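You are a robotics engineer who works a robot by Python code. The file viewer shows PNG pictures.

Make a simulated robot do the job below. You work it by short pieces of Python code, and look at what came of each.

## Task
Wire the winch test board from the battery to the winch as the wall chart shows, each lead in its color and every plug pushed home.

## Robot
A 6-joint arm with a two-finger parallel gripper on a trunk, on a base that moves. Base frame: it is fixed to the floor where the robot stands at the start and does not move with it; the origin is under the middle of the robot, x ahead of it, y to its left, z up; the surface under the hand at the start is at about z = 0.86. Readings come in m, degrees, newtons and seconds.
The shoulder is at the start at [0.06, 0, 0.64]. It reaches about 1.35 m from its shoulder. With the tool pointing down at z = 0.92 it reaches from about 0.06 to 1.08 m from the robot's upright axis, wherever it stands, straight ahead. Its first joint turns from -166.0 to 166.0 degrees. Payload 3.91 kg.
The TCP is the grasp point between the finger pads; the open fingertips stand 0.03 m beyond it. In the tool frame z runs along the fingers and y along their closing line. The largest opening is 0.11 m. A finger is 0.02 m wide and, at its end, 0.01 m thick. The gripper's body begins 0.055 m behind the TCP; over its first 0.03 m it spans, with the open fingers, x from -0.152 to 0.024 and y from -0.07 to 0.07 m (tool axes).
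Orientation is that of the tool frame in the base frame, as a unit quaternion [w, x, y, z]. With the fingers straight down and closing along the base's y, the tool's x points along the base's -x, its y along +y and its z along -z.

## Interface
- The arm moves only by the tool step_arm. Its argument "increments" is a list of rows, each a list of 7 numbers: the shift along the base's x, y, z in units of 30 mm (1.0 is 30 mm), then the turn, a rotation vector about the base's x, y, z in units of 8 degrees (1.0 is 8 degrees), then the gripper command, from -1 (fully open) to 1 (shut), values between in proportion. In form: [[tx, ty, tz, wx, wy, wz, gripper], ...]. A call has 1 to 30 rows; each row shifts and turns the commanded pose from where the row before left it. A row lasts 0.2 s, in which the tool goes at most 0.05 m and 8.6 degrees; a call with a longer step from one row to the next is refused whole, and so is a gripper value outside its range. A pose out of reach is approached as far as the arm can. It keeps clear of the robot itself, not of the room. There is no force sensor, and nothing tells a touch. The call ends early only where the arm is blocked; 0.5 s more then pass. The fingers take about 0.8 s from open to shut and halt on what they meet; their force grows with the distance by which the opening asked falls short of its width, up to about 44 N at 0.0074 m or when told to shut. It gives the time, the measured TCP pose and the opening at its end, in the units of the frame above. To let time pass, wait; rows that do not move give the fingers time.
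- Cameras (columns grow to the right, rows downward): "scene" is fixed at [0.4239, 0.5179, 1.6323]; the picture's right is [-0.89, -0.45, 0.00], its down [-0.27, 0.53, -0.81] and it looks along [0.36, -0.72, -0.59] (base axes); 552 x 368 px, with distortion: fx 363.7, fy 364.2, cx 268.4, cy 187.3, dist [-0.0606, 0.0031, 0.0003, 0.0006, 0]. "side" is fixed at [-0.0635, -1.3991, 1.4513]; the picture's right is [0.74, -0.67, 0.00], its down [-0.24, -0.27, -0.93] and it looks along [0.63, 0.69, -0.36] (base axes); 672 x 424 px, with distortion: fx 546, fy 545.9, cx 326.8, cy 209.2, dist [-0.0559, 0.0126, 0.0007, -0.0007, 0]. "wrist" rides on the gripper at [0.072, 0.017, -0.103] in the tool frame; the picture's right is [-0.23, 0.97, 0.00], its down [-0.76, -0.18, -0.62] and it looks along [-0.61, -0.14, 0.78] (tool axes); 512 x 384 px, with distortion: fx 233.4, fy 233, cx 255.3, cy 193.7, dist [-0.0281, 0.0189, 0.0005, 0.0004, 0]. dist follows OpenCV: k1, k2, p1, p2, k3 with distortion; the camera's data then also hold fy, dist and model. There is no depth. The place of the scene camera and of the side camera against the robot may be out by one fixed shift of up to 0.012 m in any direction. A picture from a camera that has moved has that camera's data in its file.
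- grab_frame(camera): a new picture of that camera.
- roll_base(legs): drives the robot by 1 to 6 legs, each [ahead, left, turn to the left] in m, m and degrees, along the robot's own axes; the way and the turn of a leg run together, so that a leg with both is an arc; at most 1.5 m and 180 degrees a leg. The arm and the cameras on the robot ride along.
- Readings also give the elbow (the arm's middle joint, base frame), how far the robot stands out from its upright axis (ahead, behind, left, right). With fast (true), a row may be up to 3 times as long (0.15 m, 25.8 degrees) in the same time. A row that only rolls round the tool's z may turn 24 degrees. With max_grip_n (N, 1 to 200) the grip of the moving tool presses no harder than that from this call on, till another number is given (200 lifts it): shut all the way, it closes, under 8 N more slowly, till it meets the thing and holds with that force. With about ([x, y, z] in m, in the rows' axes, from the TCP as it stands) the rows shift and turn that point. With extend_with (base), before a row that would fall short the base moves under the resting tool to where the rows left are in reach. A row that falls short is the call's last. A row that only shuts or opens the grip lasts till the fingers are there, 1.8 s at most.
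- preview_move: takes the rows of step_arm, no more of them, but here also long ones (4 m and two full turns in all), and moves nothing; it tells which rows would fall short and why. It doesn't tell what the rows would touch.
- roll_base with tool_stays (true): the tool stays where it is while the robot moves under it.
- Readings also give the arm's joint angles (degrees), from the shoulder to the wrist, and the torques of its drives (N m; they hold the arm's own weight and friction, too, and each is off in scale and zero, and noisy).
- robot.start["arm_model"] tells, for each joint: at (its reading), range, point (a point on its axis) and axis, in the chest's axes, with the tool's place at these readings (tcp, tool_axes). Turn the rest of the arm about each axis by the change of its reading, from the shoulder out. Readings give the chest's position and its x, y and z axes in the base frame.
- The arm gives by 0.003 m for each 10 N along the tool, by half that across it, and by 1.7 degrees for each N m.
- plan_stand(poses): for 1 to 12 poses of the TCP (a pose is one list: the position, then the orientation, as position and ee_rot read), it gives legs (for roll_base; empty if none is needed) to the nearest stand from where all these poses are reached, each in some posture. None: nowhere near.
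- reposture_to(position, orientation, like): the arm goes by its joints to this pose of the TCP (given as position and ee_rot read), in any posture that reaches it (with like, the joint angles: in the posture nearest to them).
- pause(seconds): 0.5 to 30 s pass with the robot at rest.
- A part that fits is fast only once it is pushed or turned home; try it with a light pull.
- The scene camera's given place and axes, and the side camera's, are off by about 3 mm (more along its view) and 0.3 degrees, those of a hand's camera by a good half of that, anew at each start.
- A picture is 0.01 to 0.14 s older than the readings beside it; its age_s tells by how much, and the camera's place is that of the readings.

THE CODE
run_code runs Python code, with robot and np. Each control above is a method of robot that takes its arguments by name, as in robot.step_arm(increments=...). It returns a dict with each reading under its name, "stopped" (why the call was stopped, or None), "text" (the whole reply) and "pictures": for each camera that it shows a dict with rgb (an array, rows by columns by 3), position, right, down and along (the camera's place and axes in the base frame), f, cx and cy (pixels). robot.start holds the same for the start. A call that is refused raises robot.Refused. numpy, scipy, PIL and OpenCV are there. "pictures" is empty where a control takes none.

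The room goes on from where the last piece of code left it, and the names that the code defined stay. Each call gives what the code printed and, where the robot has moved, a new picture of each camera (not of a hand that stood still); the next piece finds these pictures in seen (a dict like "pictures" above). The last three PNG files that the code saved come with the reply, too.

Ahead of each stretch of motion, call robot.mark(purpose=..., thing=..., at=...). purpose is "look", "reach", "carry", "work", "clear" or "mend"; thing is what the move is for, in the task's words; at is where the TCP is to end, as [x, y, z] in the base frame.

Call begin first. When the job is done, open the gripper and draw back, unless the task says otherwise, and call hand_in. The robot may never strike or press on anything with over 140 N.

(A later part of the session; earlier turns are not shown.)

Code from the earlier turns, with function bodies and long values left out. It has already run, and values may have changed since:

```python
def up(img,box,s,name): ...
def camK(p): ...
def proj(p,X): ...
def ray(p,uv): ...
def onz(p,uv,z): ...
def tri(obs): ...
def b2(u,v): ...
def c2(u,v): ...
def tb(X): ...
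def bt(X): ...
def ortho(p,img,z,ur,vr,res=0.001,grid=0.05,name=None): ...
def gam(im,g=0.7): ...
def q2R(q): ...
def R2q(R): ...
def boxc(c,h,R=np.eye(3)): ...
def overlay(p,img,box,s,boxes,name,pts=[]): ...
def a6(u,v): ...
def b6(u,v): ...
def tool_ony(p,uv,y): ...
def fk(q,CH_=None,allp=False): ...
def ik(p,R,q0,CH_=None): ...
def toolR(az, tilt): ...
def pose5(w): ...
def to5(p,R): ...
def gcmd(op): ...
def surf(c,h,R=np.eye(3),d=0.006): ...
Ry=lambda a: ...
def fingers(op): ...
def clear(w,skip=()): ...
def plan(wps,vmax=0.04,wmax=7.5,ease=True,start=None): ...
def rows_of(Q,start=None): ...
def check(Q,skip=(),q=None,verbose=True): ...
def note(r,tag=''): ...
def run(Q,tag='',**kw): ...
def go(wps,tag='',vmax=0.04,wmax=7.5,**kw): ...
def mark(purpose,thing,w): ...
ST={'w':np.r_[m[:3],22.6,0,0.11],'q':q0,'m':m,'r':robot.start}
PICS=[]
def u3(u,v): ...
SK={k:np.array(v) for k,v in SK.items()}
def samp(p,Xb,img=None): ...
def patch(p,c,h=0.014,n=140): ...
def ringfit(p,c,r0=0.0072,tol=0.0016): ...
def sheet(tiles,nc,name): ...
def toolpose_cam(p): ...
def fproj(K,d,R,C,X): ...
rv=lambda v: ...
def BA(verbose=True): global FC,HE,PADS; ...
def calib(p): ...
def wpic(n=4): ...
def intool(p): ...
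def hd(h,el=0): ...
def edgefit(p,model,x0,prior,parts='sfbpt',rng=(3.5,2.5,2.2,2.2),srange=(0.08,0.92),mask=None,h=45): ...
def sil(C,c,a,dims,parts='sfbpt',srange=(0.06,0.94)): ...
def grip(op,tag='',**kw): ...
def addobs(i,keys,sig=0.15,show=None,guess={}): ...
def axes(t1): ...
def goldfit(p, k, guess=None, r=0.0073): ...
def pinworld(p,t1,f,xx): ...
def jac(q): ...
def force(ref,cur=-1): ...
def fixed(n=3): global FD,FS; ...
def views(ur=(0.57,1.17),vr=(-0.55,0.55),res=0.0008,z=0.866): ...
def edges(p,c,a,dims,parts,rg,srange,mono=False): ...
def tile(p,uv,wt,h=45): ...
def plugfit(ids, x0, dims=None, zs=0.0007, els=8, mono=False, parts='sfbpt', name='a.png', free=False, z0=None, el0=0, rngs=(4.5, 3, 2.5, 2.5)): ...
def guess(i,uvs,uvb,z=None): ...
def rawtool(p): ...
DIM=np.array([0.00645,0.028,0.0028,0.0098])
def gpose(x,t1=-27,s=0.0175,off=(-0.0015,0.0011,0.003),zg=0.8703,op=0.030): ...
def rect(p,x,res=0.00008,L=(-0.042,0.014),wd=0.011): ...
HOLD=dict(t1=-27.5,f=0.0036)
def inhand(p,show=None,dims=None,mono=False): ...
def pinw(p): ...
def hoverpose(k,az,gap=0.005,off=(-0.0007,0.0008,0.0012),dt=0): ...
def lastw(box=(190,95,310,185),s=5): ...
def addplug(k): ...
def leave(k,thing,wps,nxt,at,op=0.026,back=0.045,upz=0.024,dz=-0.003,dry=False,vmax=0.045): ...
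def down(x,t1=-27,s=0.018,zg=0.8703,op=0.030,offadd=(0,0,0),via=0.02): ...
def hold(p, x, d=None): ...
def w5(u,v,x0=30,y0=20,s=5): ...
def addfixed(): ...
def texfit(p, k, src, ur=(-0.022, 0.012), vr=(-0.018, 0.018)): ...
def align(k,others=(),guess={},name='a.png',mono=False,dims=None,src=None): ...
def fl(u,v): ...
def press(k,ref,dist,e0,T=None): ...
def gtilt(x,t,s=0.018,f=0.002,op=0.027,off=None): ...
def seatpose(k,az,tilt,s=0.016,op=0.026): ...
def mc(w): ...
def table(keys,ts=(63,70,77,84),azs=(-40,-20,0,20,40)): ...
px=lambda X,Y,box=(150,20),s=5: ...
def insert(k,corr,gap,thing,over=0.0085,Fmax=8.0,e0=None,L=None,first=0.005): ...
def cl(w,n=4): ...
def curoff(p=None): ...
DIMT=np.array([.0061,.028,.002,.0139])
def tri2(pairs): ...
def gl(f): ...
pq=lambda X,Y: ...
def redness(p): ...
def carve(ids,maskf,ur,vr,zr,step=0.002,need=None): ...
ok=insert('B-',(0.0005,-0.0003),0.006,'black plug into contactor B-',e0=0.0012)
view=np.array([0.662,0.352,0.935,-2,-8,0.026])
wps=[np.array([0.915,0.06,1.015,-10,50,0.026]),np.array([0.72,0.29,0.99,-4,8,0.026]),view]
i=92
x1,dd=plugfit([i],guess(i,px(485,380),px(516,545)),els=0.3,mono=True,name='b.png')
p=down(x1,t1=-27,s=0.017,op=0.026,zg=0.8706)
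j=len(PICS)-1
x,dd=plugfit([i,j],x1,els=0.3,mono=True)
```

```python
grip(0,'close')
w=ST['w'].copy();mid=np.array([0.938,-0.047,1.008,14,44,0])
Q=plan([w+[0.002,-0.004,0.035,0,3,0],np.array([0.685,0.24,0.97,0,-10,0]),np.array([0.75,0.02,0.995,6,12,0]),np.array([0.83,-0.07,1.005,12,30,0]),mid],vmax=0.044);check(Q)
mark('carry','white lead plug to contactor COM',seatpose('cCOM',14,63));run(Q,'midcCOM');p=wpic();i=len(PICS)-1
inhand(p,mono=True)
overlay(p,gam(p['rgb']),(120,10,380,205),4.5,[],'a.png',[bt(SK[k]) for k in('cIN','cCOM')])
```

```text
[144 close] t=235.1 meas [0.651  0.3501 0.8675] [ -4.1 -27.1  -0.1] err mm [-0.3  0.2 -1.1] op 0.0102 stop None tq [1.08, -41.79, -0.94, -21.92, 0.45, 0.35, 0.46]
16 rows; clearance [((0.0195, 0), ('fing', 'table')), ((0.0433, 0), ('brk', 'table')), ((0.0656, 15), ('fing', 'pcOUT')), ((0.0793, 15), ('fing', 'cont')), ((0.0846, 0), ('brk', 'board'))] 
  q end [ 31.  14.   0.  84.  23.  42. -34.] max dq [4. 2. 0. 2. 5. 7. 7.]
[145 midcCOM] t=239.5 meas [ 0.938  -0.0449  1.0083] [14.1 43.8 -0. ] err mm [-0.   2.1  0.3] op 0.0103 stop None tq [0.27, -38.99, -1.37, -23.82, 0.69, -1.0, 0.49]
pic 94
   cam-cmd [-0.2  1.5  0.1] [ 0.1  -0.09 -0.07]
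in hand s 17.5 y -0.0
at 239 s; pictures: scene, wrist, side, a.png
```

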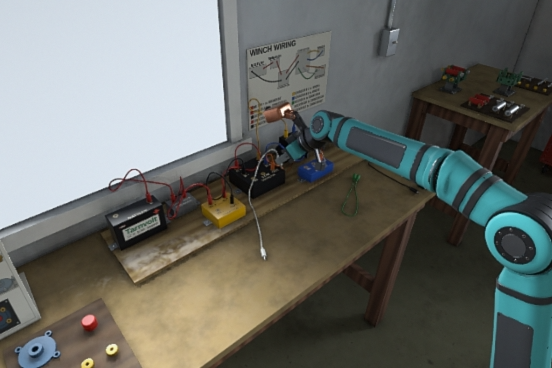

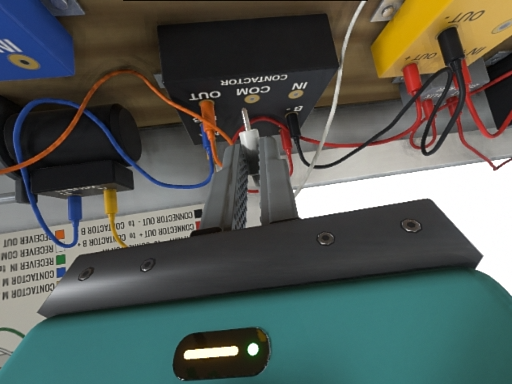

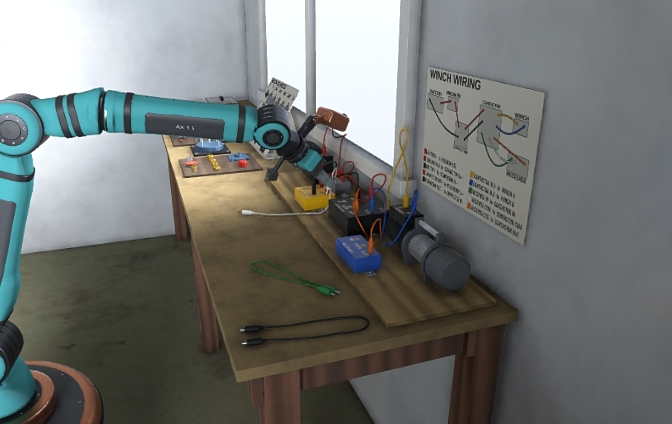

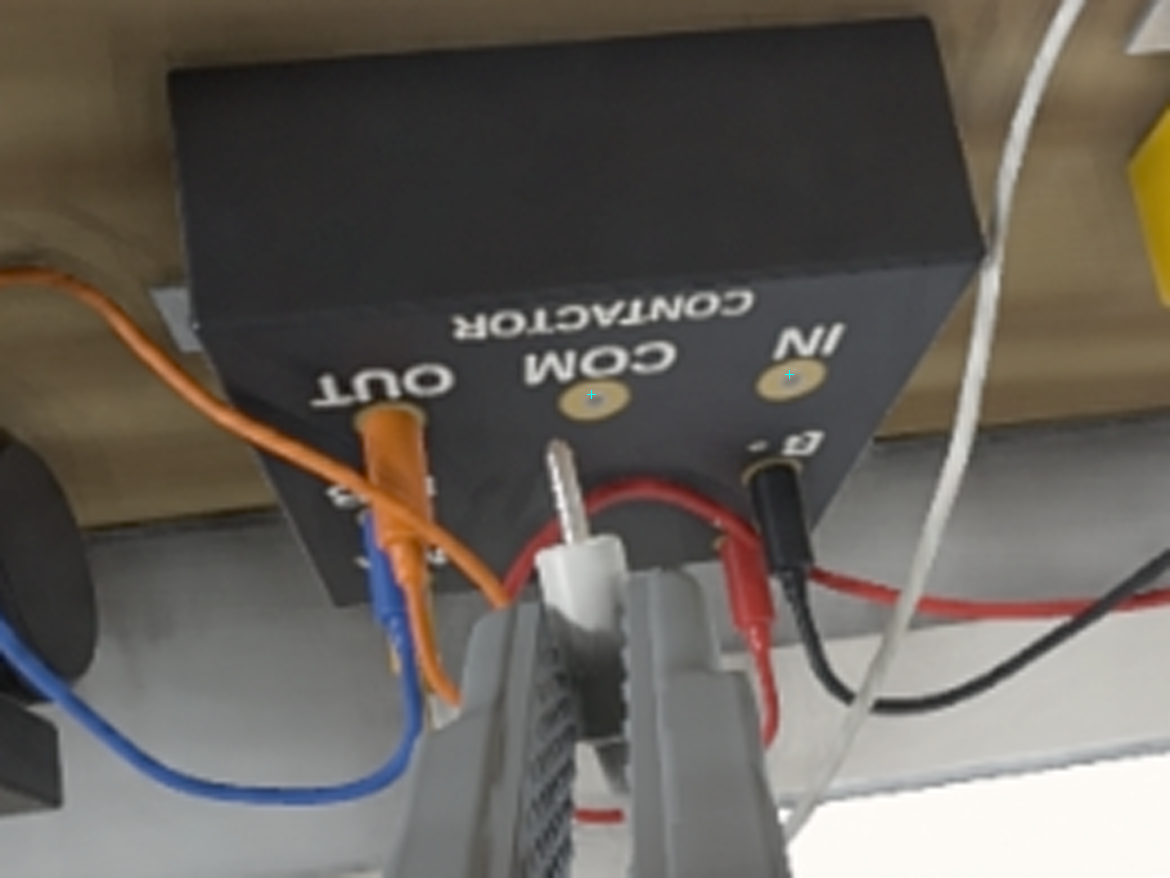

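```python
HOLD['f']=0.003;inhand(p,mono=True)
addobs(i,['cCOM','cIN','rIN']);BA(False)
hov=hoverpose('cCOM',14,gap=0.006,off=(-0.0012,0.0014,0.001));print(hov)
Q=plan([hov+np.r_[-0.010*hd(14)+[0,0,0.018],0,-4,0],hov],vmax=0.022,wmax=7);check(Q);run(Q,'hovcCOM');wpic();d=align('cCOM',['cIN'],mono=True)
```

```text
in hand s 17.5 y 0.1
94 cCOM d mm [2.4 0.8 0. ] r 7.45 e 0.09
94 cIN d mm [2.4 1.  0. ] r 7.41 e 0.07
94 rIN d mm [ 2.  -0.2  0. ] r 7.5 e 0.09
[ 1.0027 -0.0321  0.9637 14.     62.9437  0.    ]
6 rows; clearance [((0.0137, 5), ('fing', 'pcOUT')), ((0.0255, 5), ('fing', 'cont')), ((0.0383, 5), ('fing', 'pMB')), ((0.0444, 5), ('fing', 'pB-'))] 
  q end [ 30.  17.   0.  91.  62.  22. -70.] max dq [ 0.  1.  0.  2. 11.  5. 10.]
[146 hovcCOM] t=241.5 meas [ 1.0029 -0.0295  0.963 ] [14.  62.8  0. ] err mm [ 0.2  2.6 -0.8] op 0.0103 stop None tq [1.04, -41.8, -1.18, -24.85, 0.84, -0.46, 0.54]
pic 95
   cam-cmd [-0.5  3.  -0.4] [-0.09 -0.14 -0.04]
in hand s 17.4 y 0.2
cCOM [239.6  99.3] [ 0.6 -1.1]
cIN [307.5  86.6] [ 0.3 -1.1]
socket [ 1.0044 -0.0299  0.9273] tip-socket mm [0.6 1.3 5.1] fwd 0.9 left 1.1 axis [-0.002 -0.001 -1.   ]
at 242 s; pictures: scene, wrist, side, a.png
```

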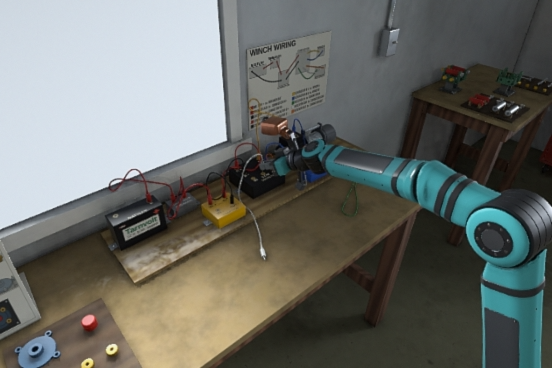

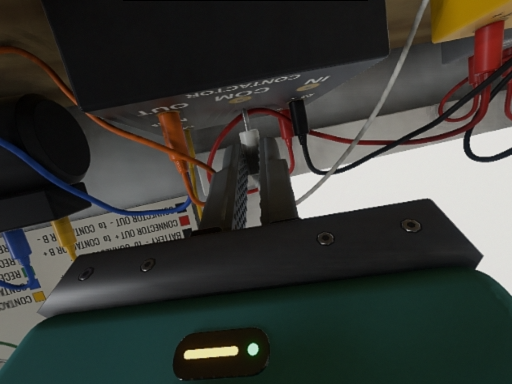

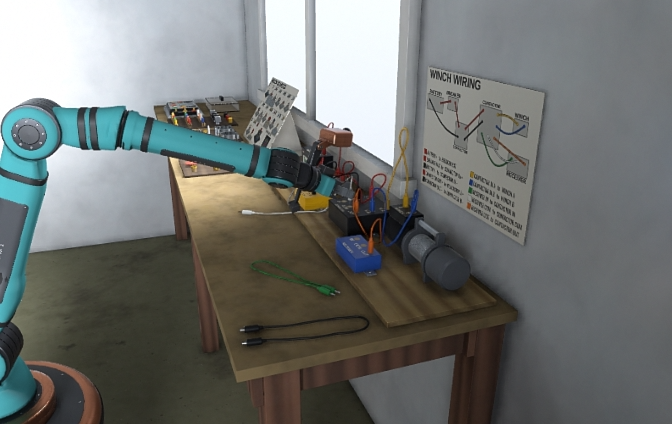

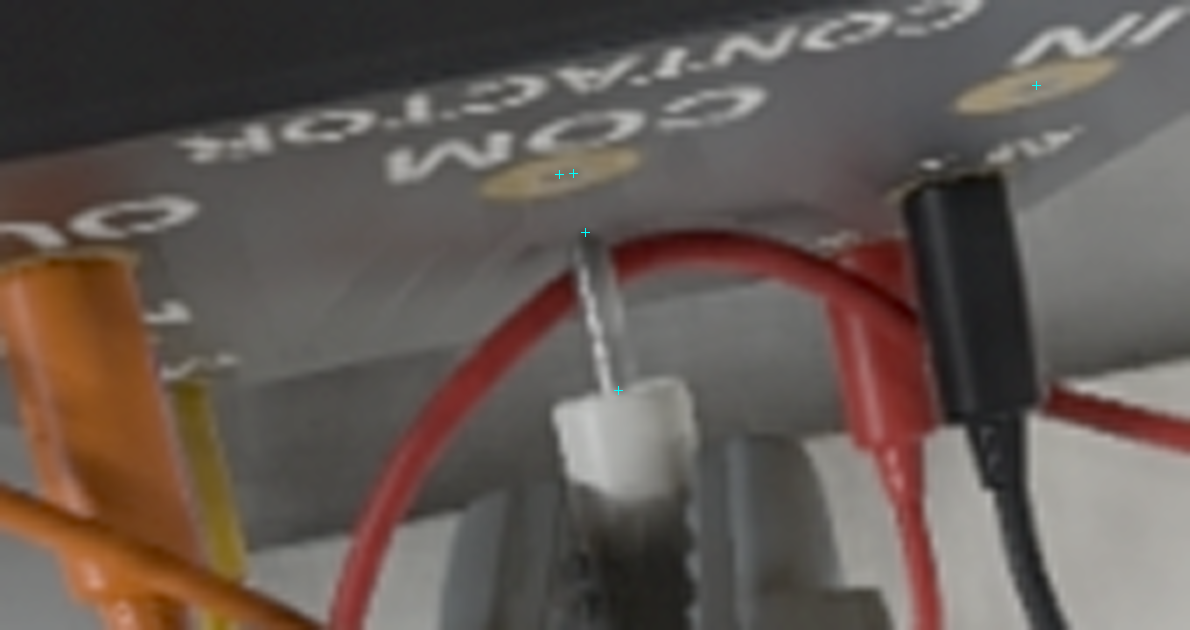

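```python
ok=insert('cCOM',(-0.0001,-0.0008),0.0066,'white plug into contactor COM',first=0.006,Fmax=7.5,e0=0.0013);print(ok)
```

```text
[147 enter cCOM] t=242.5 meas [ 1.0021 -0.0302  0.954 ] [14. 63.  0.] err mm [-0.6  2.8  2.8] op 0.0103 stop None tq [1.43, -37.73, -0.77, -21.23, 0.42, -0.53, 0.44]
   F [0.5 0.6 4.6] dz 1.5 pin in by pose 4.7
[148 press cCOM] t=243.4 meas [ 1.0021 -0.0311  0.9456] [13.9 64.1  0. ] err mm [-0.5  1.9 10.9] op 0.0103 stop None tq [2.8, -24.4, -0.52, -9.84, -1.0, 0.14, 0.63]
   F [ 3.8  1.8 19.7]
   shoulder gap by pose 0.8 mm
[149 pull cCOM] t=244.3 meas [ 1.0023 -0.0319  0.9447] [14.  62.4  0.2] err mm [-0.4  1.  -2.8] op 0.0103 stop None tq [4.09, -49.47, -1.23, -30.04, 2.06, -1.75, -0.11]
   F [ 0.6  3.2 -8. ] rose -0.9 mm
True
at 244 s; pictures: scene, wrist, side, a.png
```

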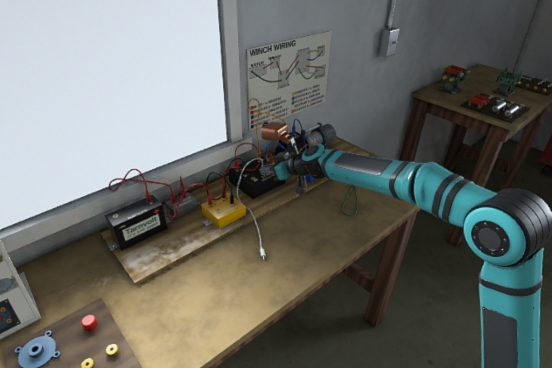

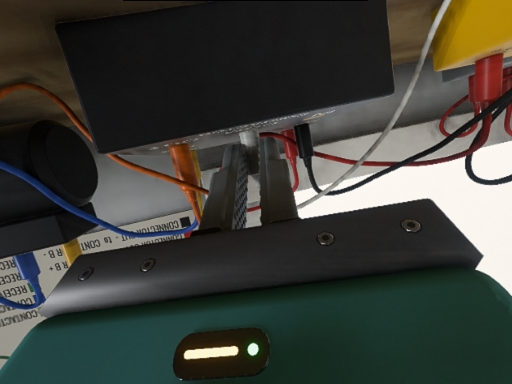

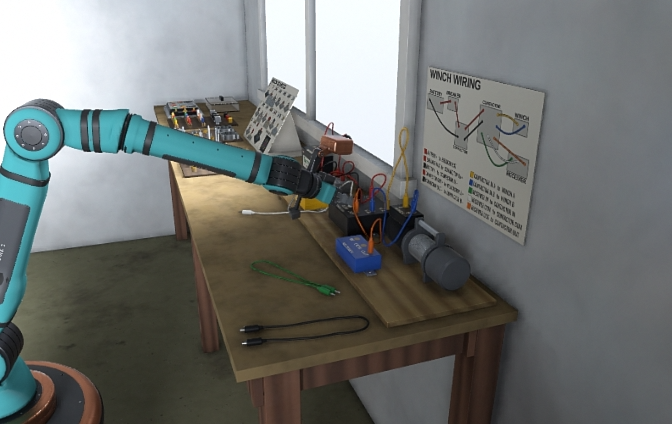

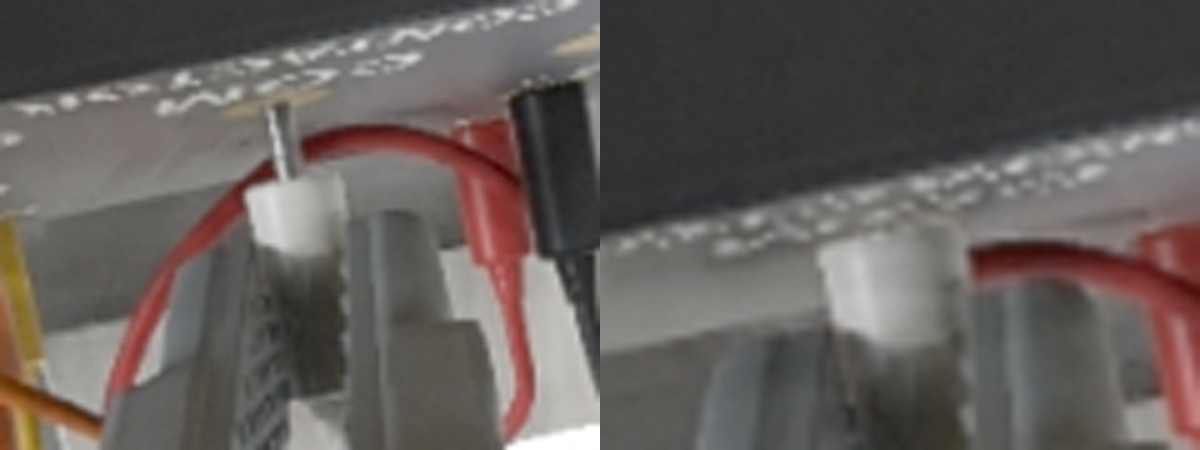

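```python
views((0.66,1.02),(-0.10,0.30),0.0005)
iS,iD=addfixed()
Tt=tri2([(PICS[iS],(265,261)),(PICS[iD],(239,213))]);Tb=tri2([(PICS[iS],(262.5,250)),(PICS[iD],(254,211.5))]);print(Tt,Tb)
aa=Tt-Tb;aa[2]=0;aa/=np.linalg.norm(aa);x0=np.r_[(Tt-aa*0.014)[:2],0.866,np.degrees(np.arctan2(aa[1],aa[0])),0]
xt,dd=plugfit([iS,iD],x0,els=3,mono=True,name='c.png');print(xt)
for t in(-27,-24,-21): print(t,cl(gpose(xt,t,0.017,np.zeros(3),0.8703,0.026),4))
```

```text
[0.7407 0.1852 0.8592] [0.7789 0.1651 0.8641]
plug [0.7531 0.1806 0.8668] head 150.2 el 0.4 sd [2.1 0.7 0.5 1.2 1.2] dims [ 5.59 25.27  2.21 13.94] d [ 1.5 -0.1  0.5 -1.5  0.1 -0.1] res 0.11
[  0.7531   0.1806   0.8668 150.2301   0.3669]
-27 [(-2, 'brk', 'conn'), (1, 'fing', 'table'), (10, 'brk', 'board'), (22, 'brk', 'table')]
-24 [(-2, 'brk', 'conn'), (2, 'fing', 'table'), (17, 'brk', 'board'), (24, 'brk', 'pOUT-')]
-21 [(2, 'brk', 'conn'), (2, 'fing', 'table'), (24, 'brk', 'pOUT-'), (25, 'brk', 'board')]
at 244 s; pictures: a.png, b.png, c.png
```

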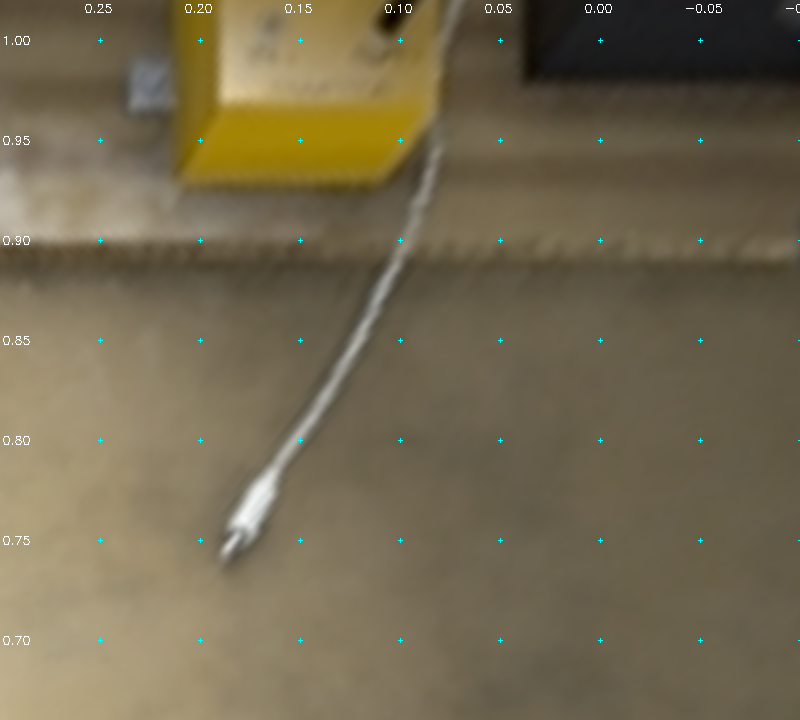

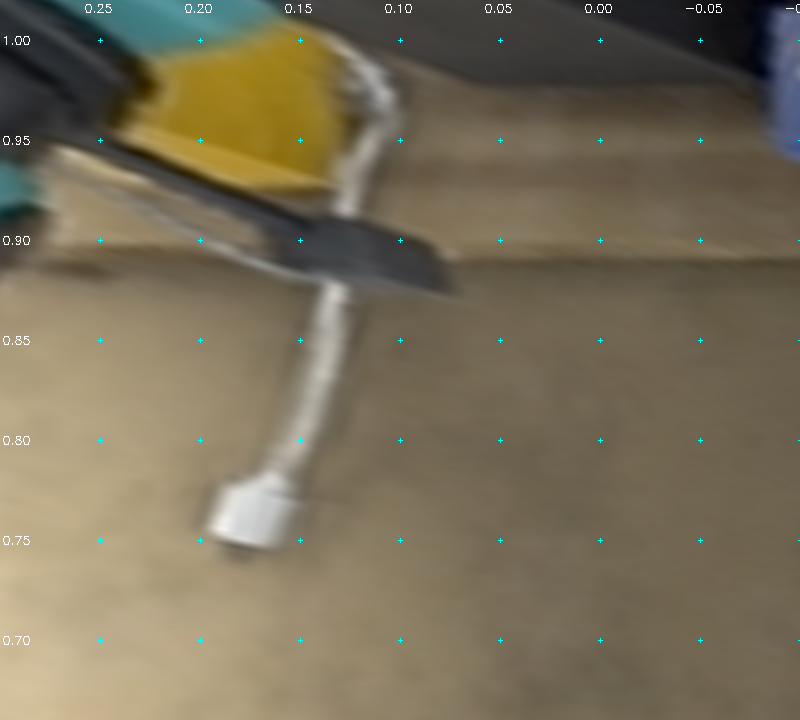

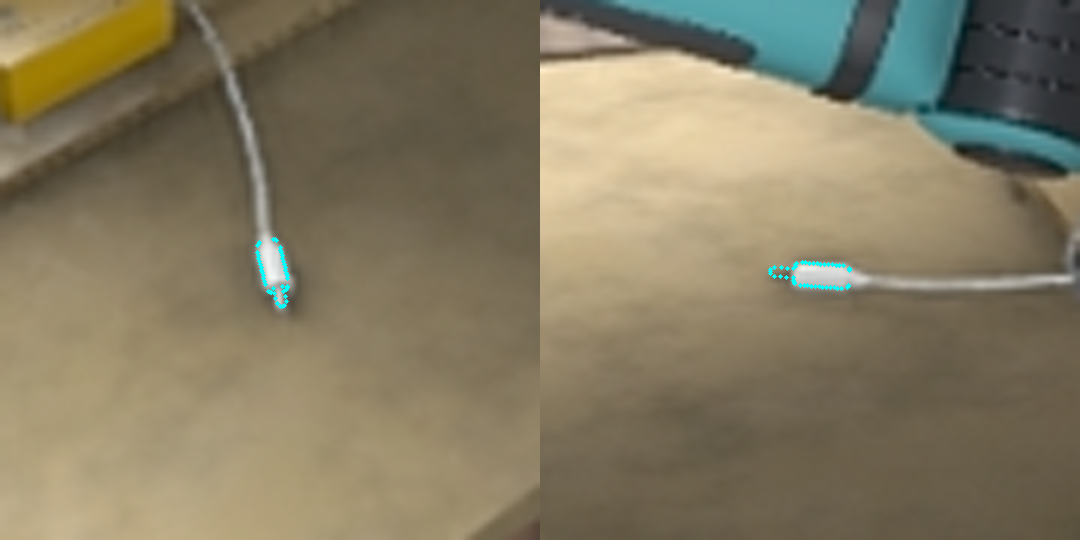

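```python
g=gpose(xt,-26,0.017,np.zeros(3),0.8703,0.028)
for az in(-36,-39,-42,-45): g2=g.copy();g2[3]=az;print(az,cl(g2))
view=np.array([0.768,0.172,0.94,-40,-6,0.028])
wps=[np.array([0.875,-0.02,1.015,2,42,0.028]),np.array([0.79,0.13,0.985,-30,8,0.028]),view]
leave('cCOM','white plug in contactor COM',wps,'white lead tail plug',np.array([0.768,0.172,0.8703,-42,-26,0.028]),op=0.022,dz=-0.003,upz=0.028,vmax=0.042)
p=wpic();up(gam(p['rgb'],1.0),(150,20,370,185),5,'a.png')
```

```text
-36 [(1, 'fing', 'table'), (12, 'brk', 'board'), (14, 'brk', 'conn'), (24, 'brk', 'table')]
-39 [(1, 'fing', 'table'), (12, 'brk', 'board'), (22, 'brk', 'conn'), (24, 'brk', 'table')]
-42 [(1, 'fing', 'table'), (12, 'brk', 'board'), (24, 'brk', 'table'), (31, 'brk', 'conn')]
-45 [(1, 'fing', 'table'), (12, 'brk', 'board'), (24, 'brk', 'table'), (39, 'brk', 'conn')]
15 rows; clearance [((0.0036, 0), ('fing', 'pcCOM')), ((0.0098, 0), ('fing', 'pcOUT')), ((0.016, 0), ('fing', 'cont')), ((0.0434, 0), ('fing', 'pMB')), ((0.074, 14), ('fing', 'table'))] 
  q end [12. 15.  0. 84.  5. 86. 50.] max dq [ 3.  3.  0.  2. 18.  7. 20.]
[150 open] t=245.0 meas [ 1.0012 -0.0319  0.944 ] [14.1 63.1  0.2] err mm [-1.4  1.  -0.5] op 0.0223 stop None tq [0.02, -42.15, -1.51, -23.57, 0.91, -0.47, 0.49]
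[151 view] t=248.5 meas [0.766  0.173  0.9411] [-40.   -6.2  -0.3] err mm [-2.   1.   1.1] op 0.0279 stop None tq [1.26, -37.98, -1.1, -22.94, 0.39, -0.02, 0.52]
pic 98
   cam-cmd [-2.4  2.   1.3] [-0.04 -0.13 -0.24]
at 248 s; pictures: scene, wrist, side, a.png
```

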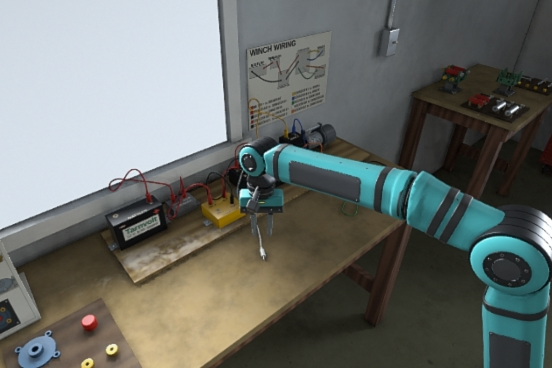

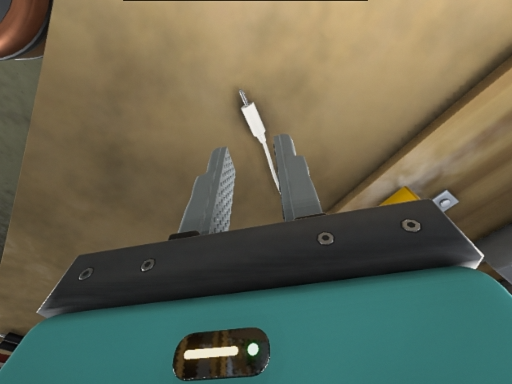

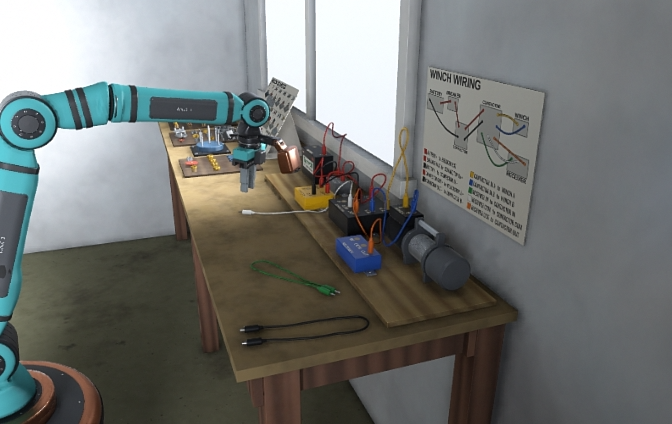

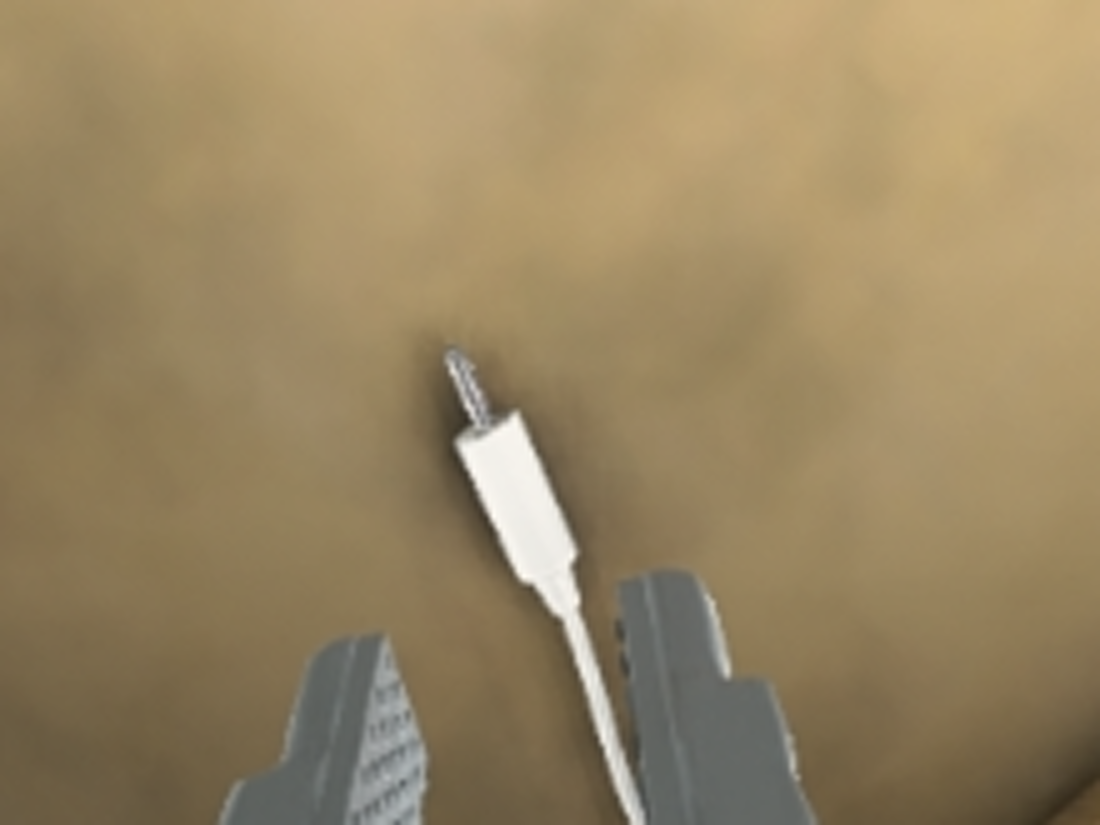

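```python
i=98
x1,dd=plugfit([i],guess(i,px(488,427),px(549,568)),els=0.3,mono=True,name='b.png');print(x1)
off=np.array([-0.0009,0.0008,0.0012])
w=gpose(x1,-26,0.017,off,0.8703,0.028);w[3]=-37.5;print(w,cl(w+np.r_[off,0,0,0]))
Q=plan([w+[0,0,0.02,0,4,0],w],vmax=0.025,wmax=7);check(Q);run(Q,'at');p=wpic();j=len(PICS)-1
x,dd=plugfit([i,j],x1,els=0.3,mono=True);hold(p,x,dd[1]*[1,1,0])
```

```text
plug [0.75   0.1818 0.8657] head 150.9 el 0.0 sd [0.5 0.5 0.8 0.3 0.3] dims [ 5.98 26.8   2.01 14.17] d [ 0.  -0.  -0.2] res 0.07
[  0.75     0.1818   0.8657 150.9153   0.002 ]
[  0.7658   0.1728   0.8691 -37.5    -26.       0.028 ] [(1, 'fing', 'table'), (12, 'brk', 'board'), (19, 'brk', 'conn'), (24, 'brk', 'table')]
5 rows; clearance [((0.0002, 4), ('fing', 'table')), ((0.0109, 4), ('brk', 'board')), ((0.0191, 3), ('brk', 'conn')), ((0.0229, 4), ('brk', 'table')), ((0.0487, 2), ('brk', 'pOUT-'))] 
  q end [16. 21.  0. 84. 18. 94. 42.] max dq [1. 2. 0. 1. 4. 3. 3.]
[152 at] t=249.9 meas [0.7652 0.1745 0.8707] [-37.6 -25.9  -0.1] err mm [-0.6  1.7  1.6] op 0.0279 stop None tq [0.17, -44.31, -1.15, -21.99, 0.5, 0.12, 0.55]
pic 99
   cam-cmd [-1.4  1.7  2.1] [-0.09  0.06 -0.03]
plug [0.7495 0.1822 0.8661] head 151.0 el -0.1 sd [0.4 0.5 0.7 0.2 0.3] dims [ 5.94 27.59  1.95 13.58] d [ 0.2 -0.3 -1.  -0.2  0.3  1.6] res 0.11
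hold t1 -26.0 f 5.1 s 16.8 y -2.9 yaw -8.6
at 250 s; pictures: scene, wrist, side, b.png, a.png
```

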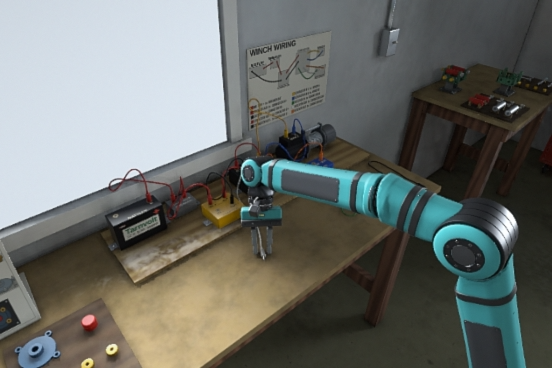

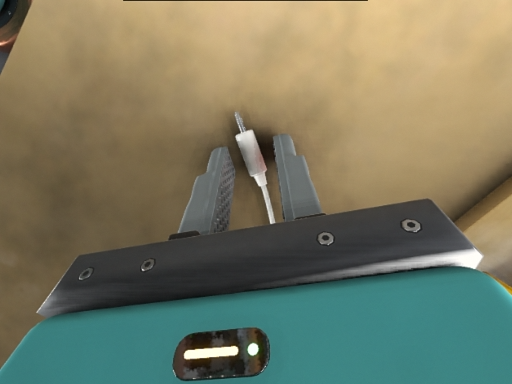

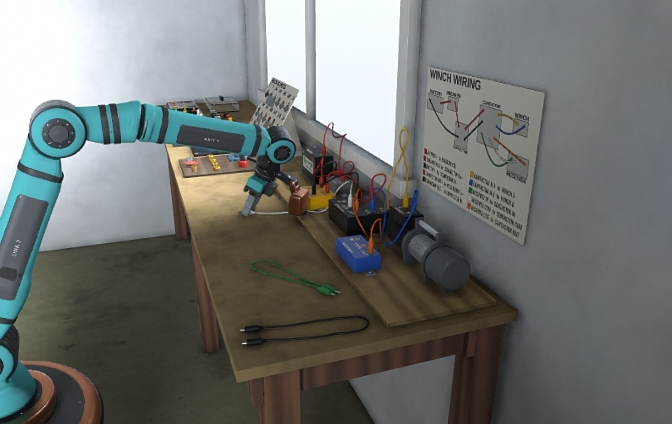

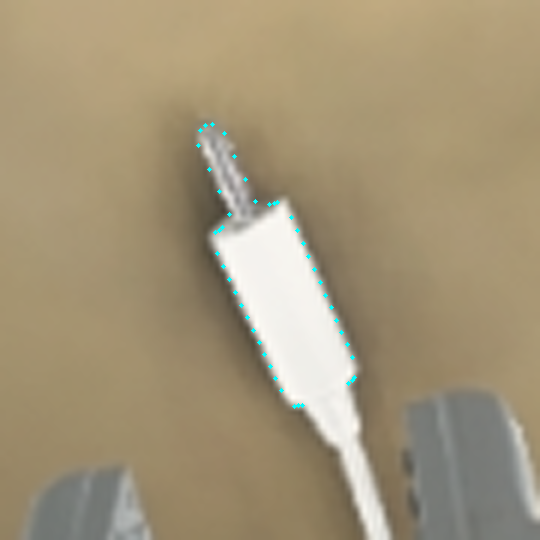

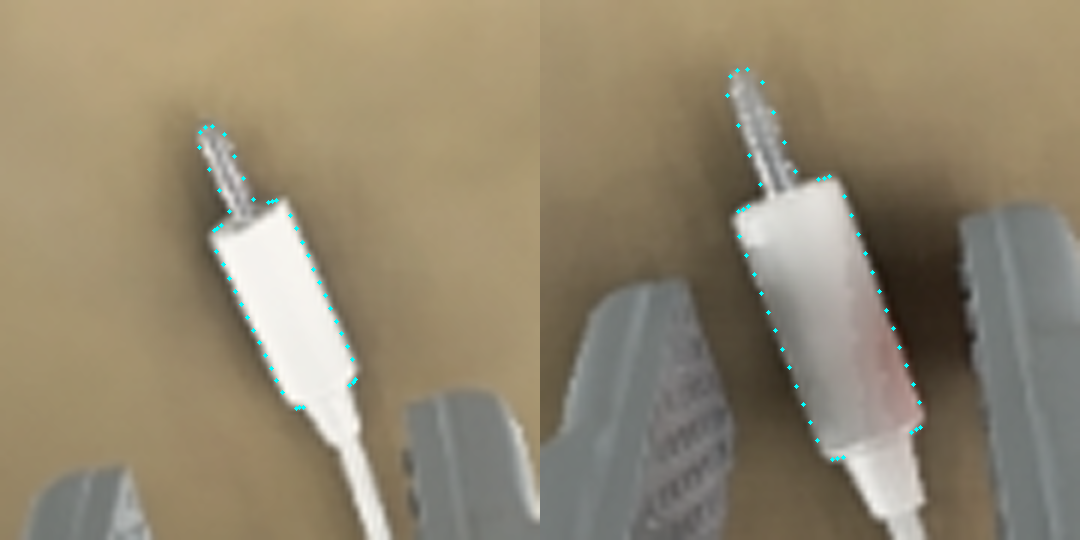

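```python
grip(0,'close');p=wpic();j=len(PICS)-1
xg=np.r_[p['c'][:3]-0.017*hd(p['c'][3]),p['c'][3]+180,0];xg[2]=0.866
x,dd=plugfit([j],xg,els=0.3,mono=True,parts='fpt',name='a.png');hold(p,x);t=inhand(p,mono=True);sheet([t],1,'b.png')
```

```text
[153 close] t=250.4 meas [0.7655 0.1746 0.8706] [-37.8 -26.1  -0. ] err mm [-0.3  1.9  1.5] op 0.0107 stop None tq [0.63, -42.88, -0.98, -22.7, 0.74, 0.23, 0.49]
pic 100
   cam-cmd [-0.5  1.9  1.8] [-0.18 -0.06 -0.08]
plug [0.7507 0.1858 0.8659] head 141.1 el -0.0 sd [0.5 0.5 0.7 0.9 0.3] dims [ 6.11 28.    1.68 13.37] d [-0.  0. -0.] res 0.05
hold t1 -26.1 f 4.9 s 18.4 y -0.1 yaw 1.3
in hand s 18.3 y 0.2
at 250 s; pictures: scene, wrist, side, a.png, b.png
```

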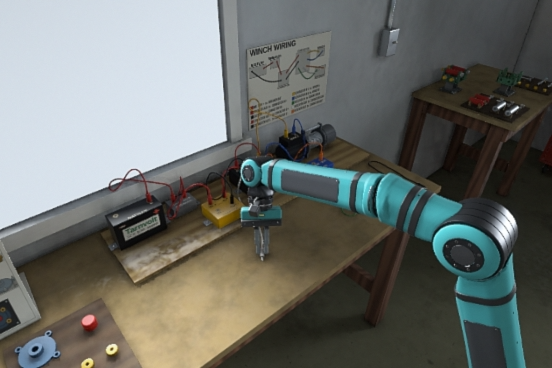

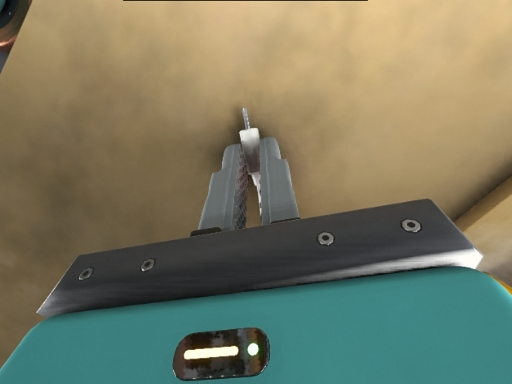

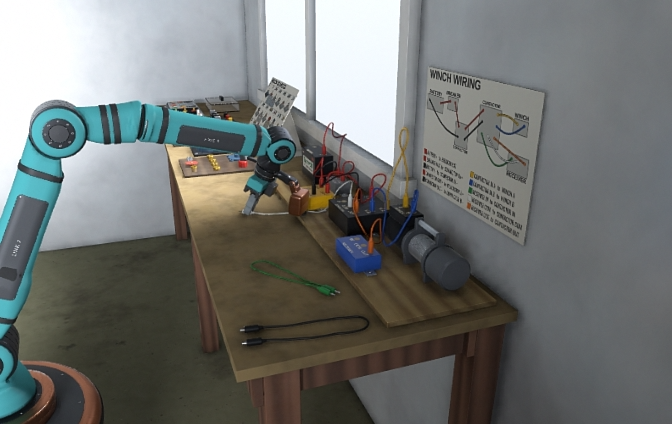

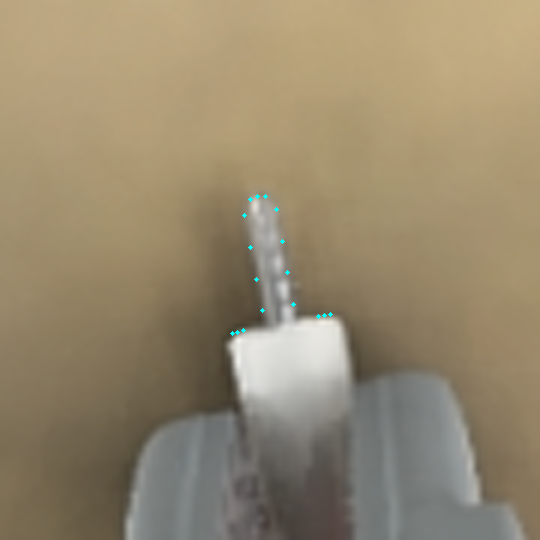

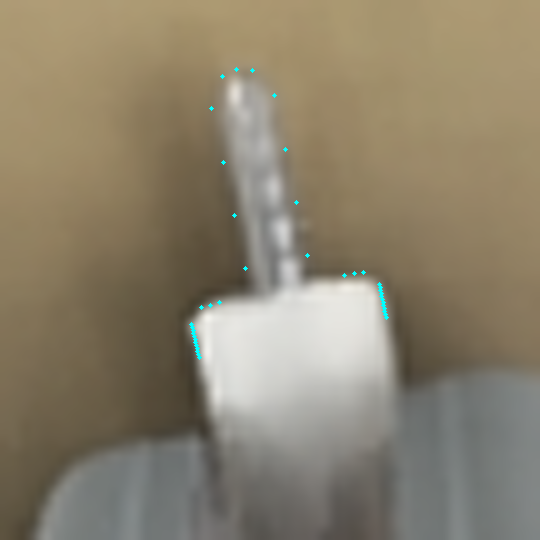

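```python
HOLD['f']=0.0046;addplug('cCOM');addplug('B-')
w=ST['w'].copy();mid=np.array([0.893,-0.238,0.99,0,44,0])
Q=plan([w+[-0.004,-0.002,0.035,0,4,0],np.array([0.745,0.08,0.985,-28,-5,0]),np.array([0.75,-0.08,1.025,-14,14,0]),np.array([0.815,-0.22,1.02,-3,32,0]),mid],vmax=0.044);check(Q)
mark('carry','white lead plug to receiver COM',seatpose('rCOM',0,64));run(Q,'midrCOM');p=wpic();i=len(PICS)-1
inhand(p,mono=True)
overlay(p,gam(p['rgb']),(120,10,420,235),4,[],'a.png',[bt(SK[k]) for k in('rIN','rCOM')])
```

```text
15 rows; clearance [((0.0194, 0), ('fing', 'table')), ((0.0214, 0), ('brk', 'conn')), ((0.035, 0), ('brk', 'board')), ((0.047, 0), ('brk', 'table')), ((0.062, 1), ('brk', 'pOUT-'))] 
  q end [ 44.  13.   0.  87.  23.  40. -33.] max dq [4. 3. 0. 2. 6. 7. 8.]
[154 midrCOM] t=254.0 meas [ 0.8916 -0.2369  0.9915] [-0.1 43.7  0. ] err mm [-1.4  1.1  1.5] op 0.0107 stop None tq [0.74, -38.05, -0.59, -24.22, 0.79, -1.05, 0.5]
pic 101
   cam-cmd [-2.2  1.6  1.1] [-0.14 -0.29 -0.  ]
in hand s 18.4 y -0.0
at 254 s; pictures: scene, wrist, side, a.png
```

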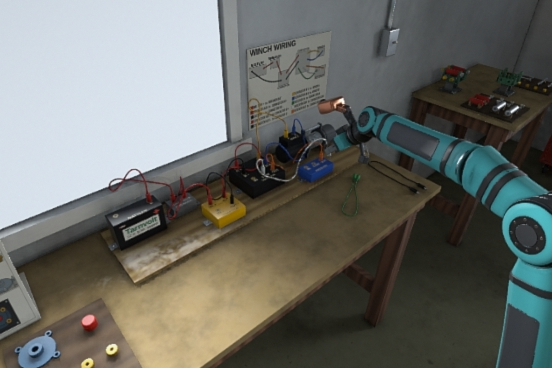

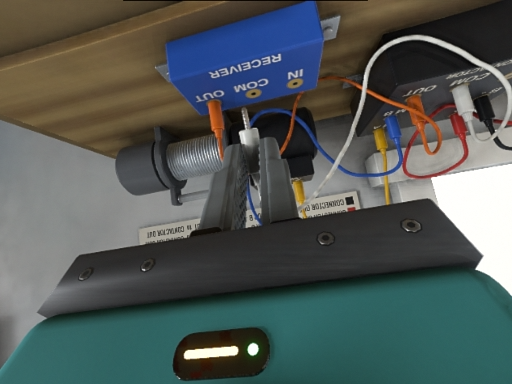

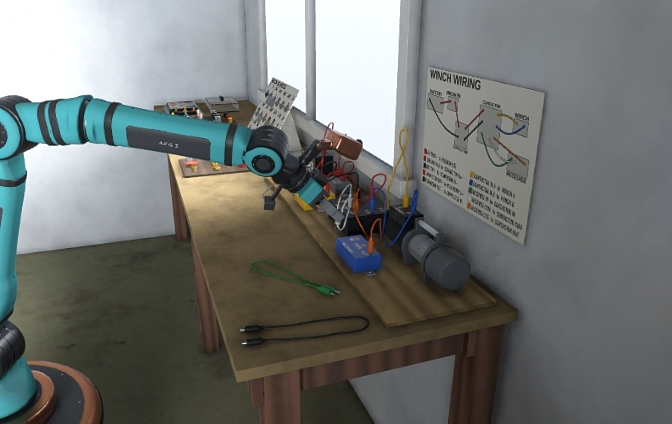

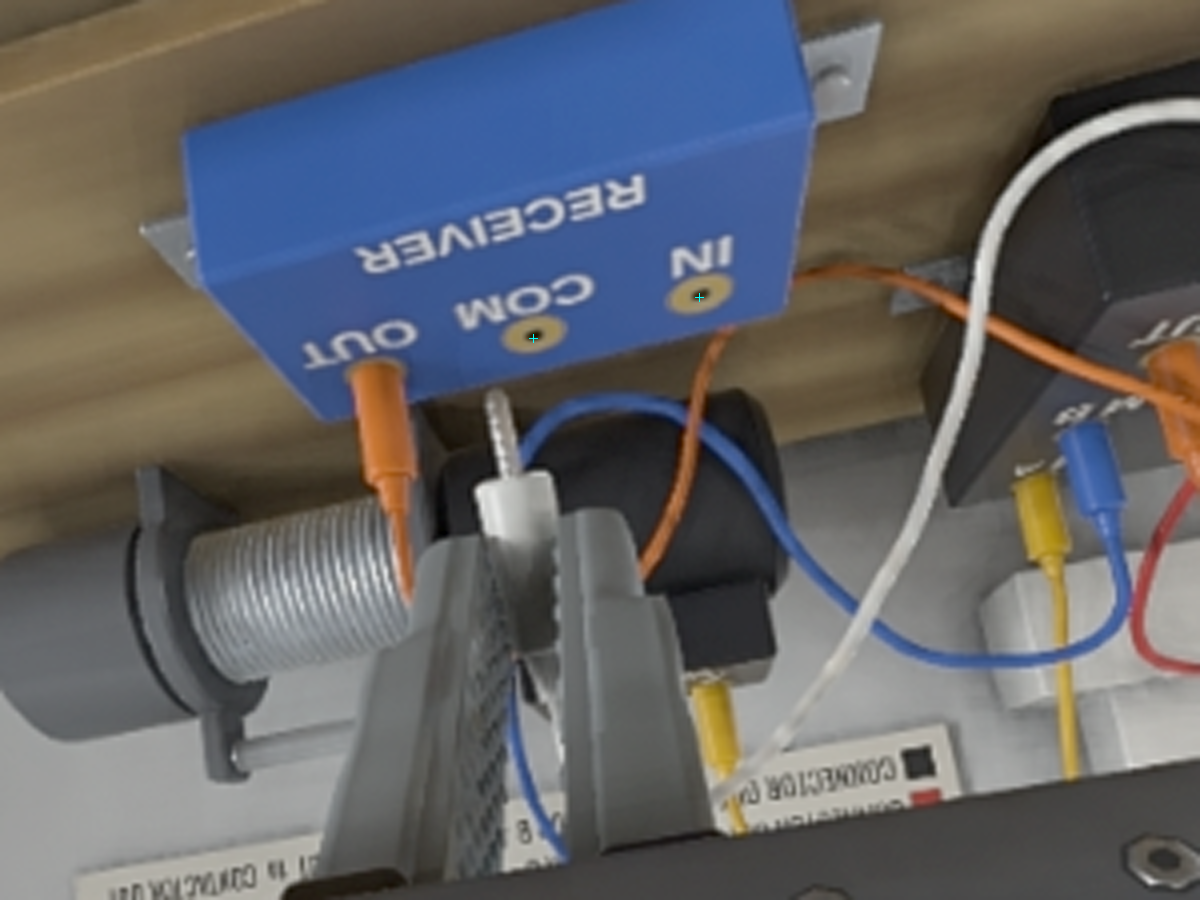

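```python
addobs(i,['rCOM','rIN']);BA(False)
hov=hoverpose('rCOM',0,gap=0.006,off=(-0.0012,0.0018,0.001));print(hov)
Q=plan([hov+np.r_[-0.010*hd(0)+[0,0,0.018],0,-4,0],hov],vmax=0.022,wmax=7);check(Q);run(Q,'hovrCOM');wpic();d=align('rCOM',['rIN'],mono=True)
```

```text
101 rCOM d mm [-1.4  0.5  0. ] r 7.46 e 0.09
101 rIN d mm [-1.3  0.3  0. ] r 7.33 e 0.08
[ 0.9541 -0.2368  0.9455  0.     63.9147  0.    ]
6 rows; clearance [((0.0149, 4), ('fing', 'prOUT')), ((0.0273, 5), ('fing', 'recv')), ((0.0537, 5), ('cam', 'table')), ((0.0623, 5), ('fing', 'board')), ((0.0793, 3), ('fing', 'winch'))] 
  q end [ 43.  16.   0.  94.  70.  20. -78.] max dq [ 0.  1.  0.  2. 12.  5. 12.]
[155 hovrCOM] t=255.7 meas [ 0.9529 -0.2357  0.9468] [ 0.  63.9  0.2] err mm [-1.2  1.2  1.3] op 0.0107 stop None tq [1.02, -41.23, -1.3, -24.27, 0.76, -0.27, 0.48]
pic 102
   cam-cmd [-2.1  0.7  1.4] [-0.01 -0.01  0.16]
in hand s 18.4 y -0.1
rCOM [241.7  96.5] [-0.6  0.9]
rIN [306.6  80.4] [-0.5  0.8]
socket [ 0.9575 -0.2351  0.9083] tip-socket mm [-0.8 -0.7  6. ] fwd -0.8 left -0.7 axis [-0.     0.003 -1.   ]
at 256 s; pictures: scene, wrist, side, a.png
```

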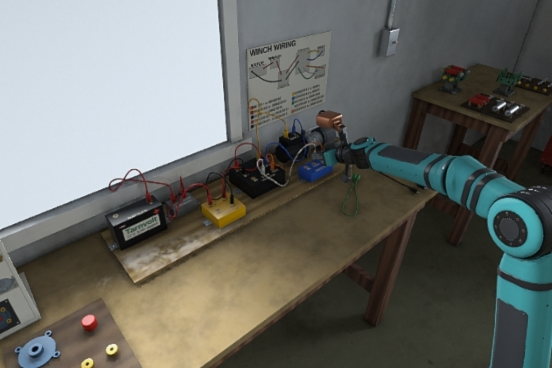

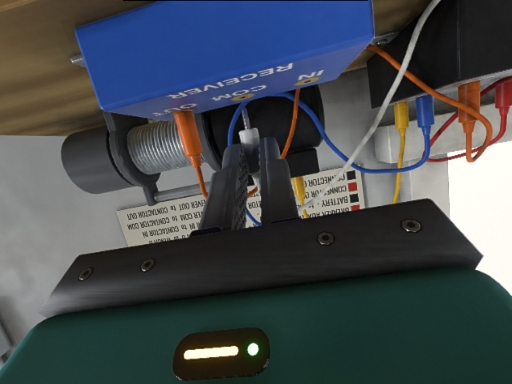

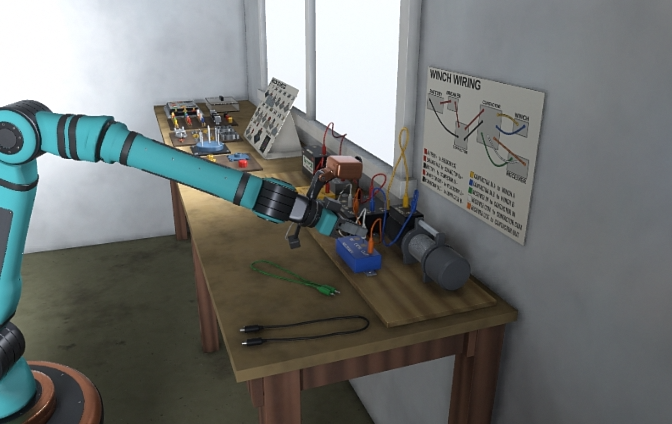

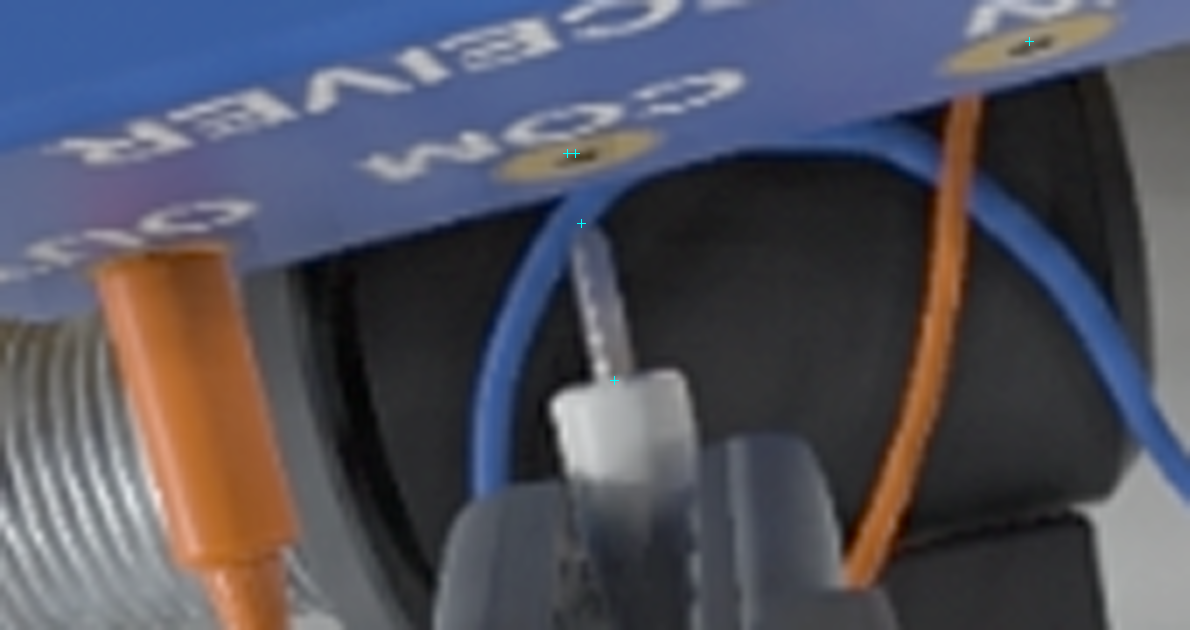

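```python
ok=insert('rCOM',(0.0003,0.0002),0.0064,'white plug into receiver COM',first=0.006,Fmax=7.5,e0=0.0013);print(ok)
```

```text
[156 enter rCOM] t=256.6 meas [ 0.9528 -0.2353  0.9356] [ 0.2 64.1  0.3] err mm [-1.6  1.3  2.5] op 0.0107 stop None tq [2.74, -36.12, -0.92, -20.87, 0.48, -0.65, 0.46]
   F [-0.6  2.1  5.1] dz 1.2 pin in by pose 4.9
[157 press rCOM] t=257.5 meas [ 0.9531 -0.2344  0.9264] [ 0.1 64.9  0.4] err mm [-1.3  2.2  9.7] op 0.0107 stop None tq [3.09, -24.46, -1.08, -9.08, -1.03, -0.59, 0.75]
   F [ 5.2  1.  19.5]
   shoulder gap by pose -0.2 mm
[158 pull rCOM] t=258.2 meas [ 0.9542 -0.2338  0.926 ] [-0.  63.4  0.3] err mm [-0.2  2.8 -2.8] op 0.0107 stop None tq [0.74, -45.55, -1.15, -28.33, 1.68, -0.83, 0.16]
   F [-2.4  0.6 -5.3] rose -0.4 mm
True
at 258 s; pictures: scene, wrist, side, a.png
```

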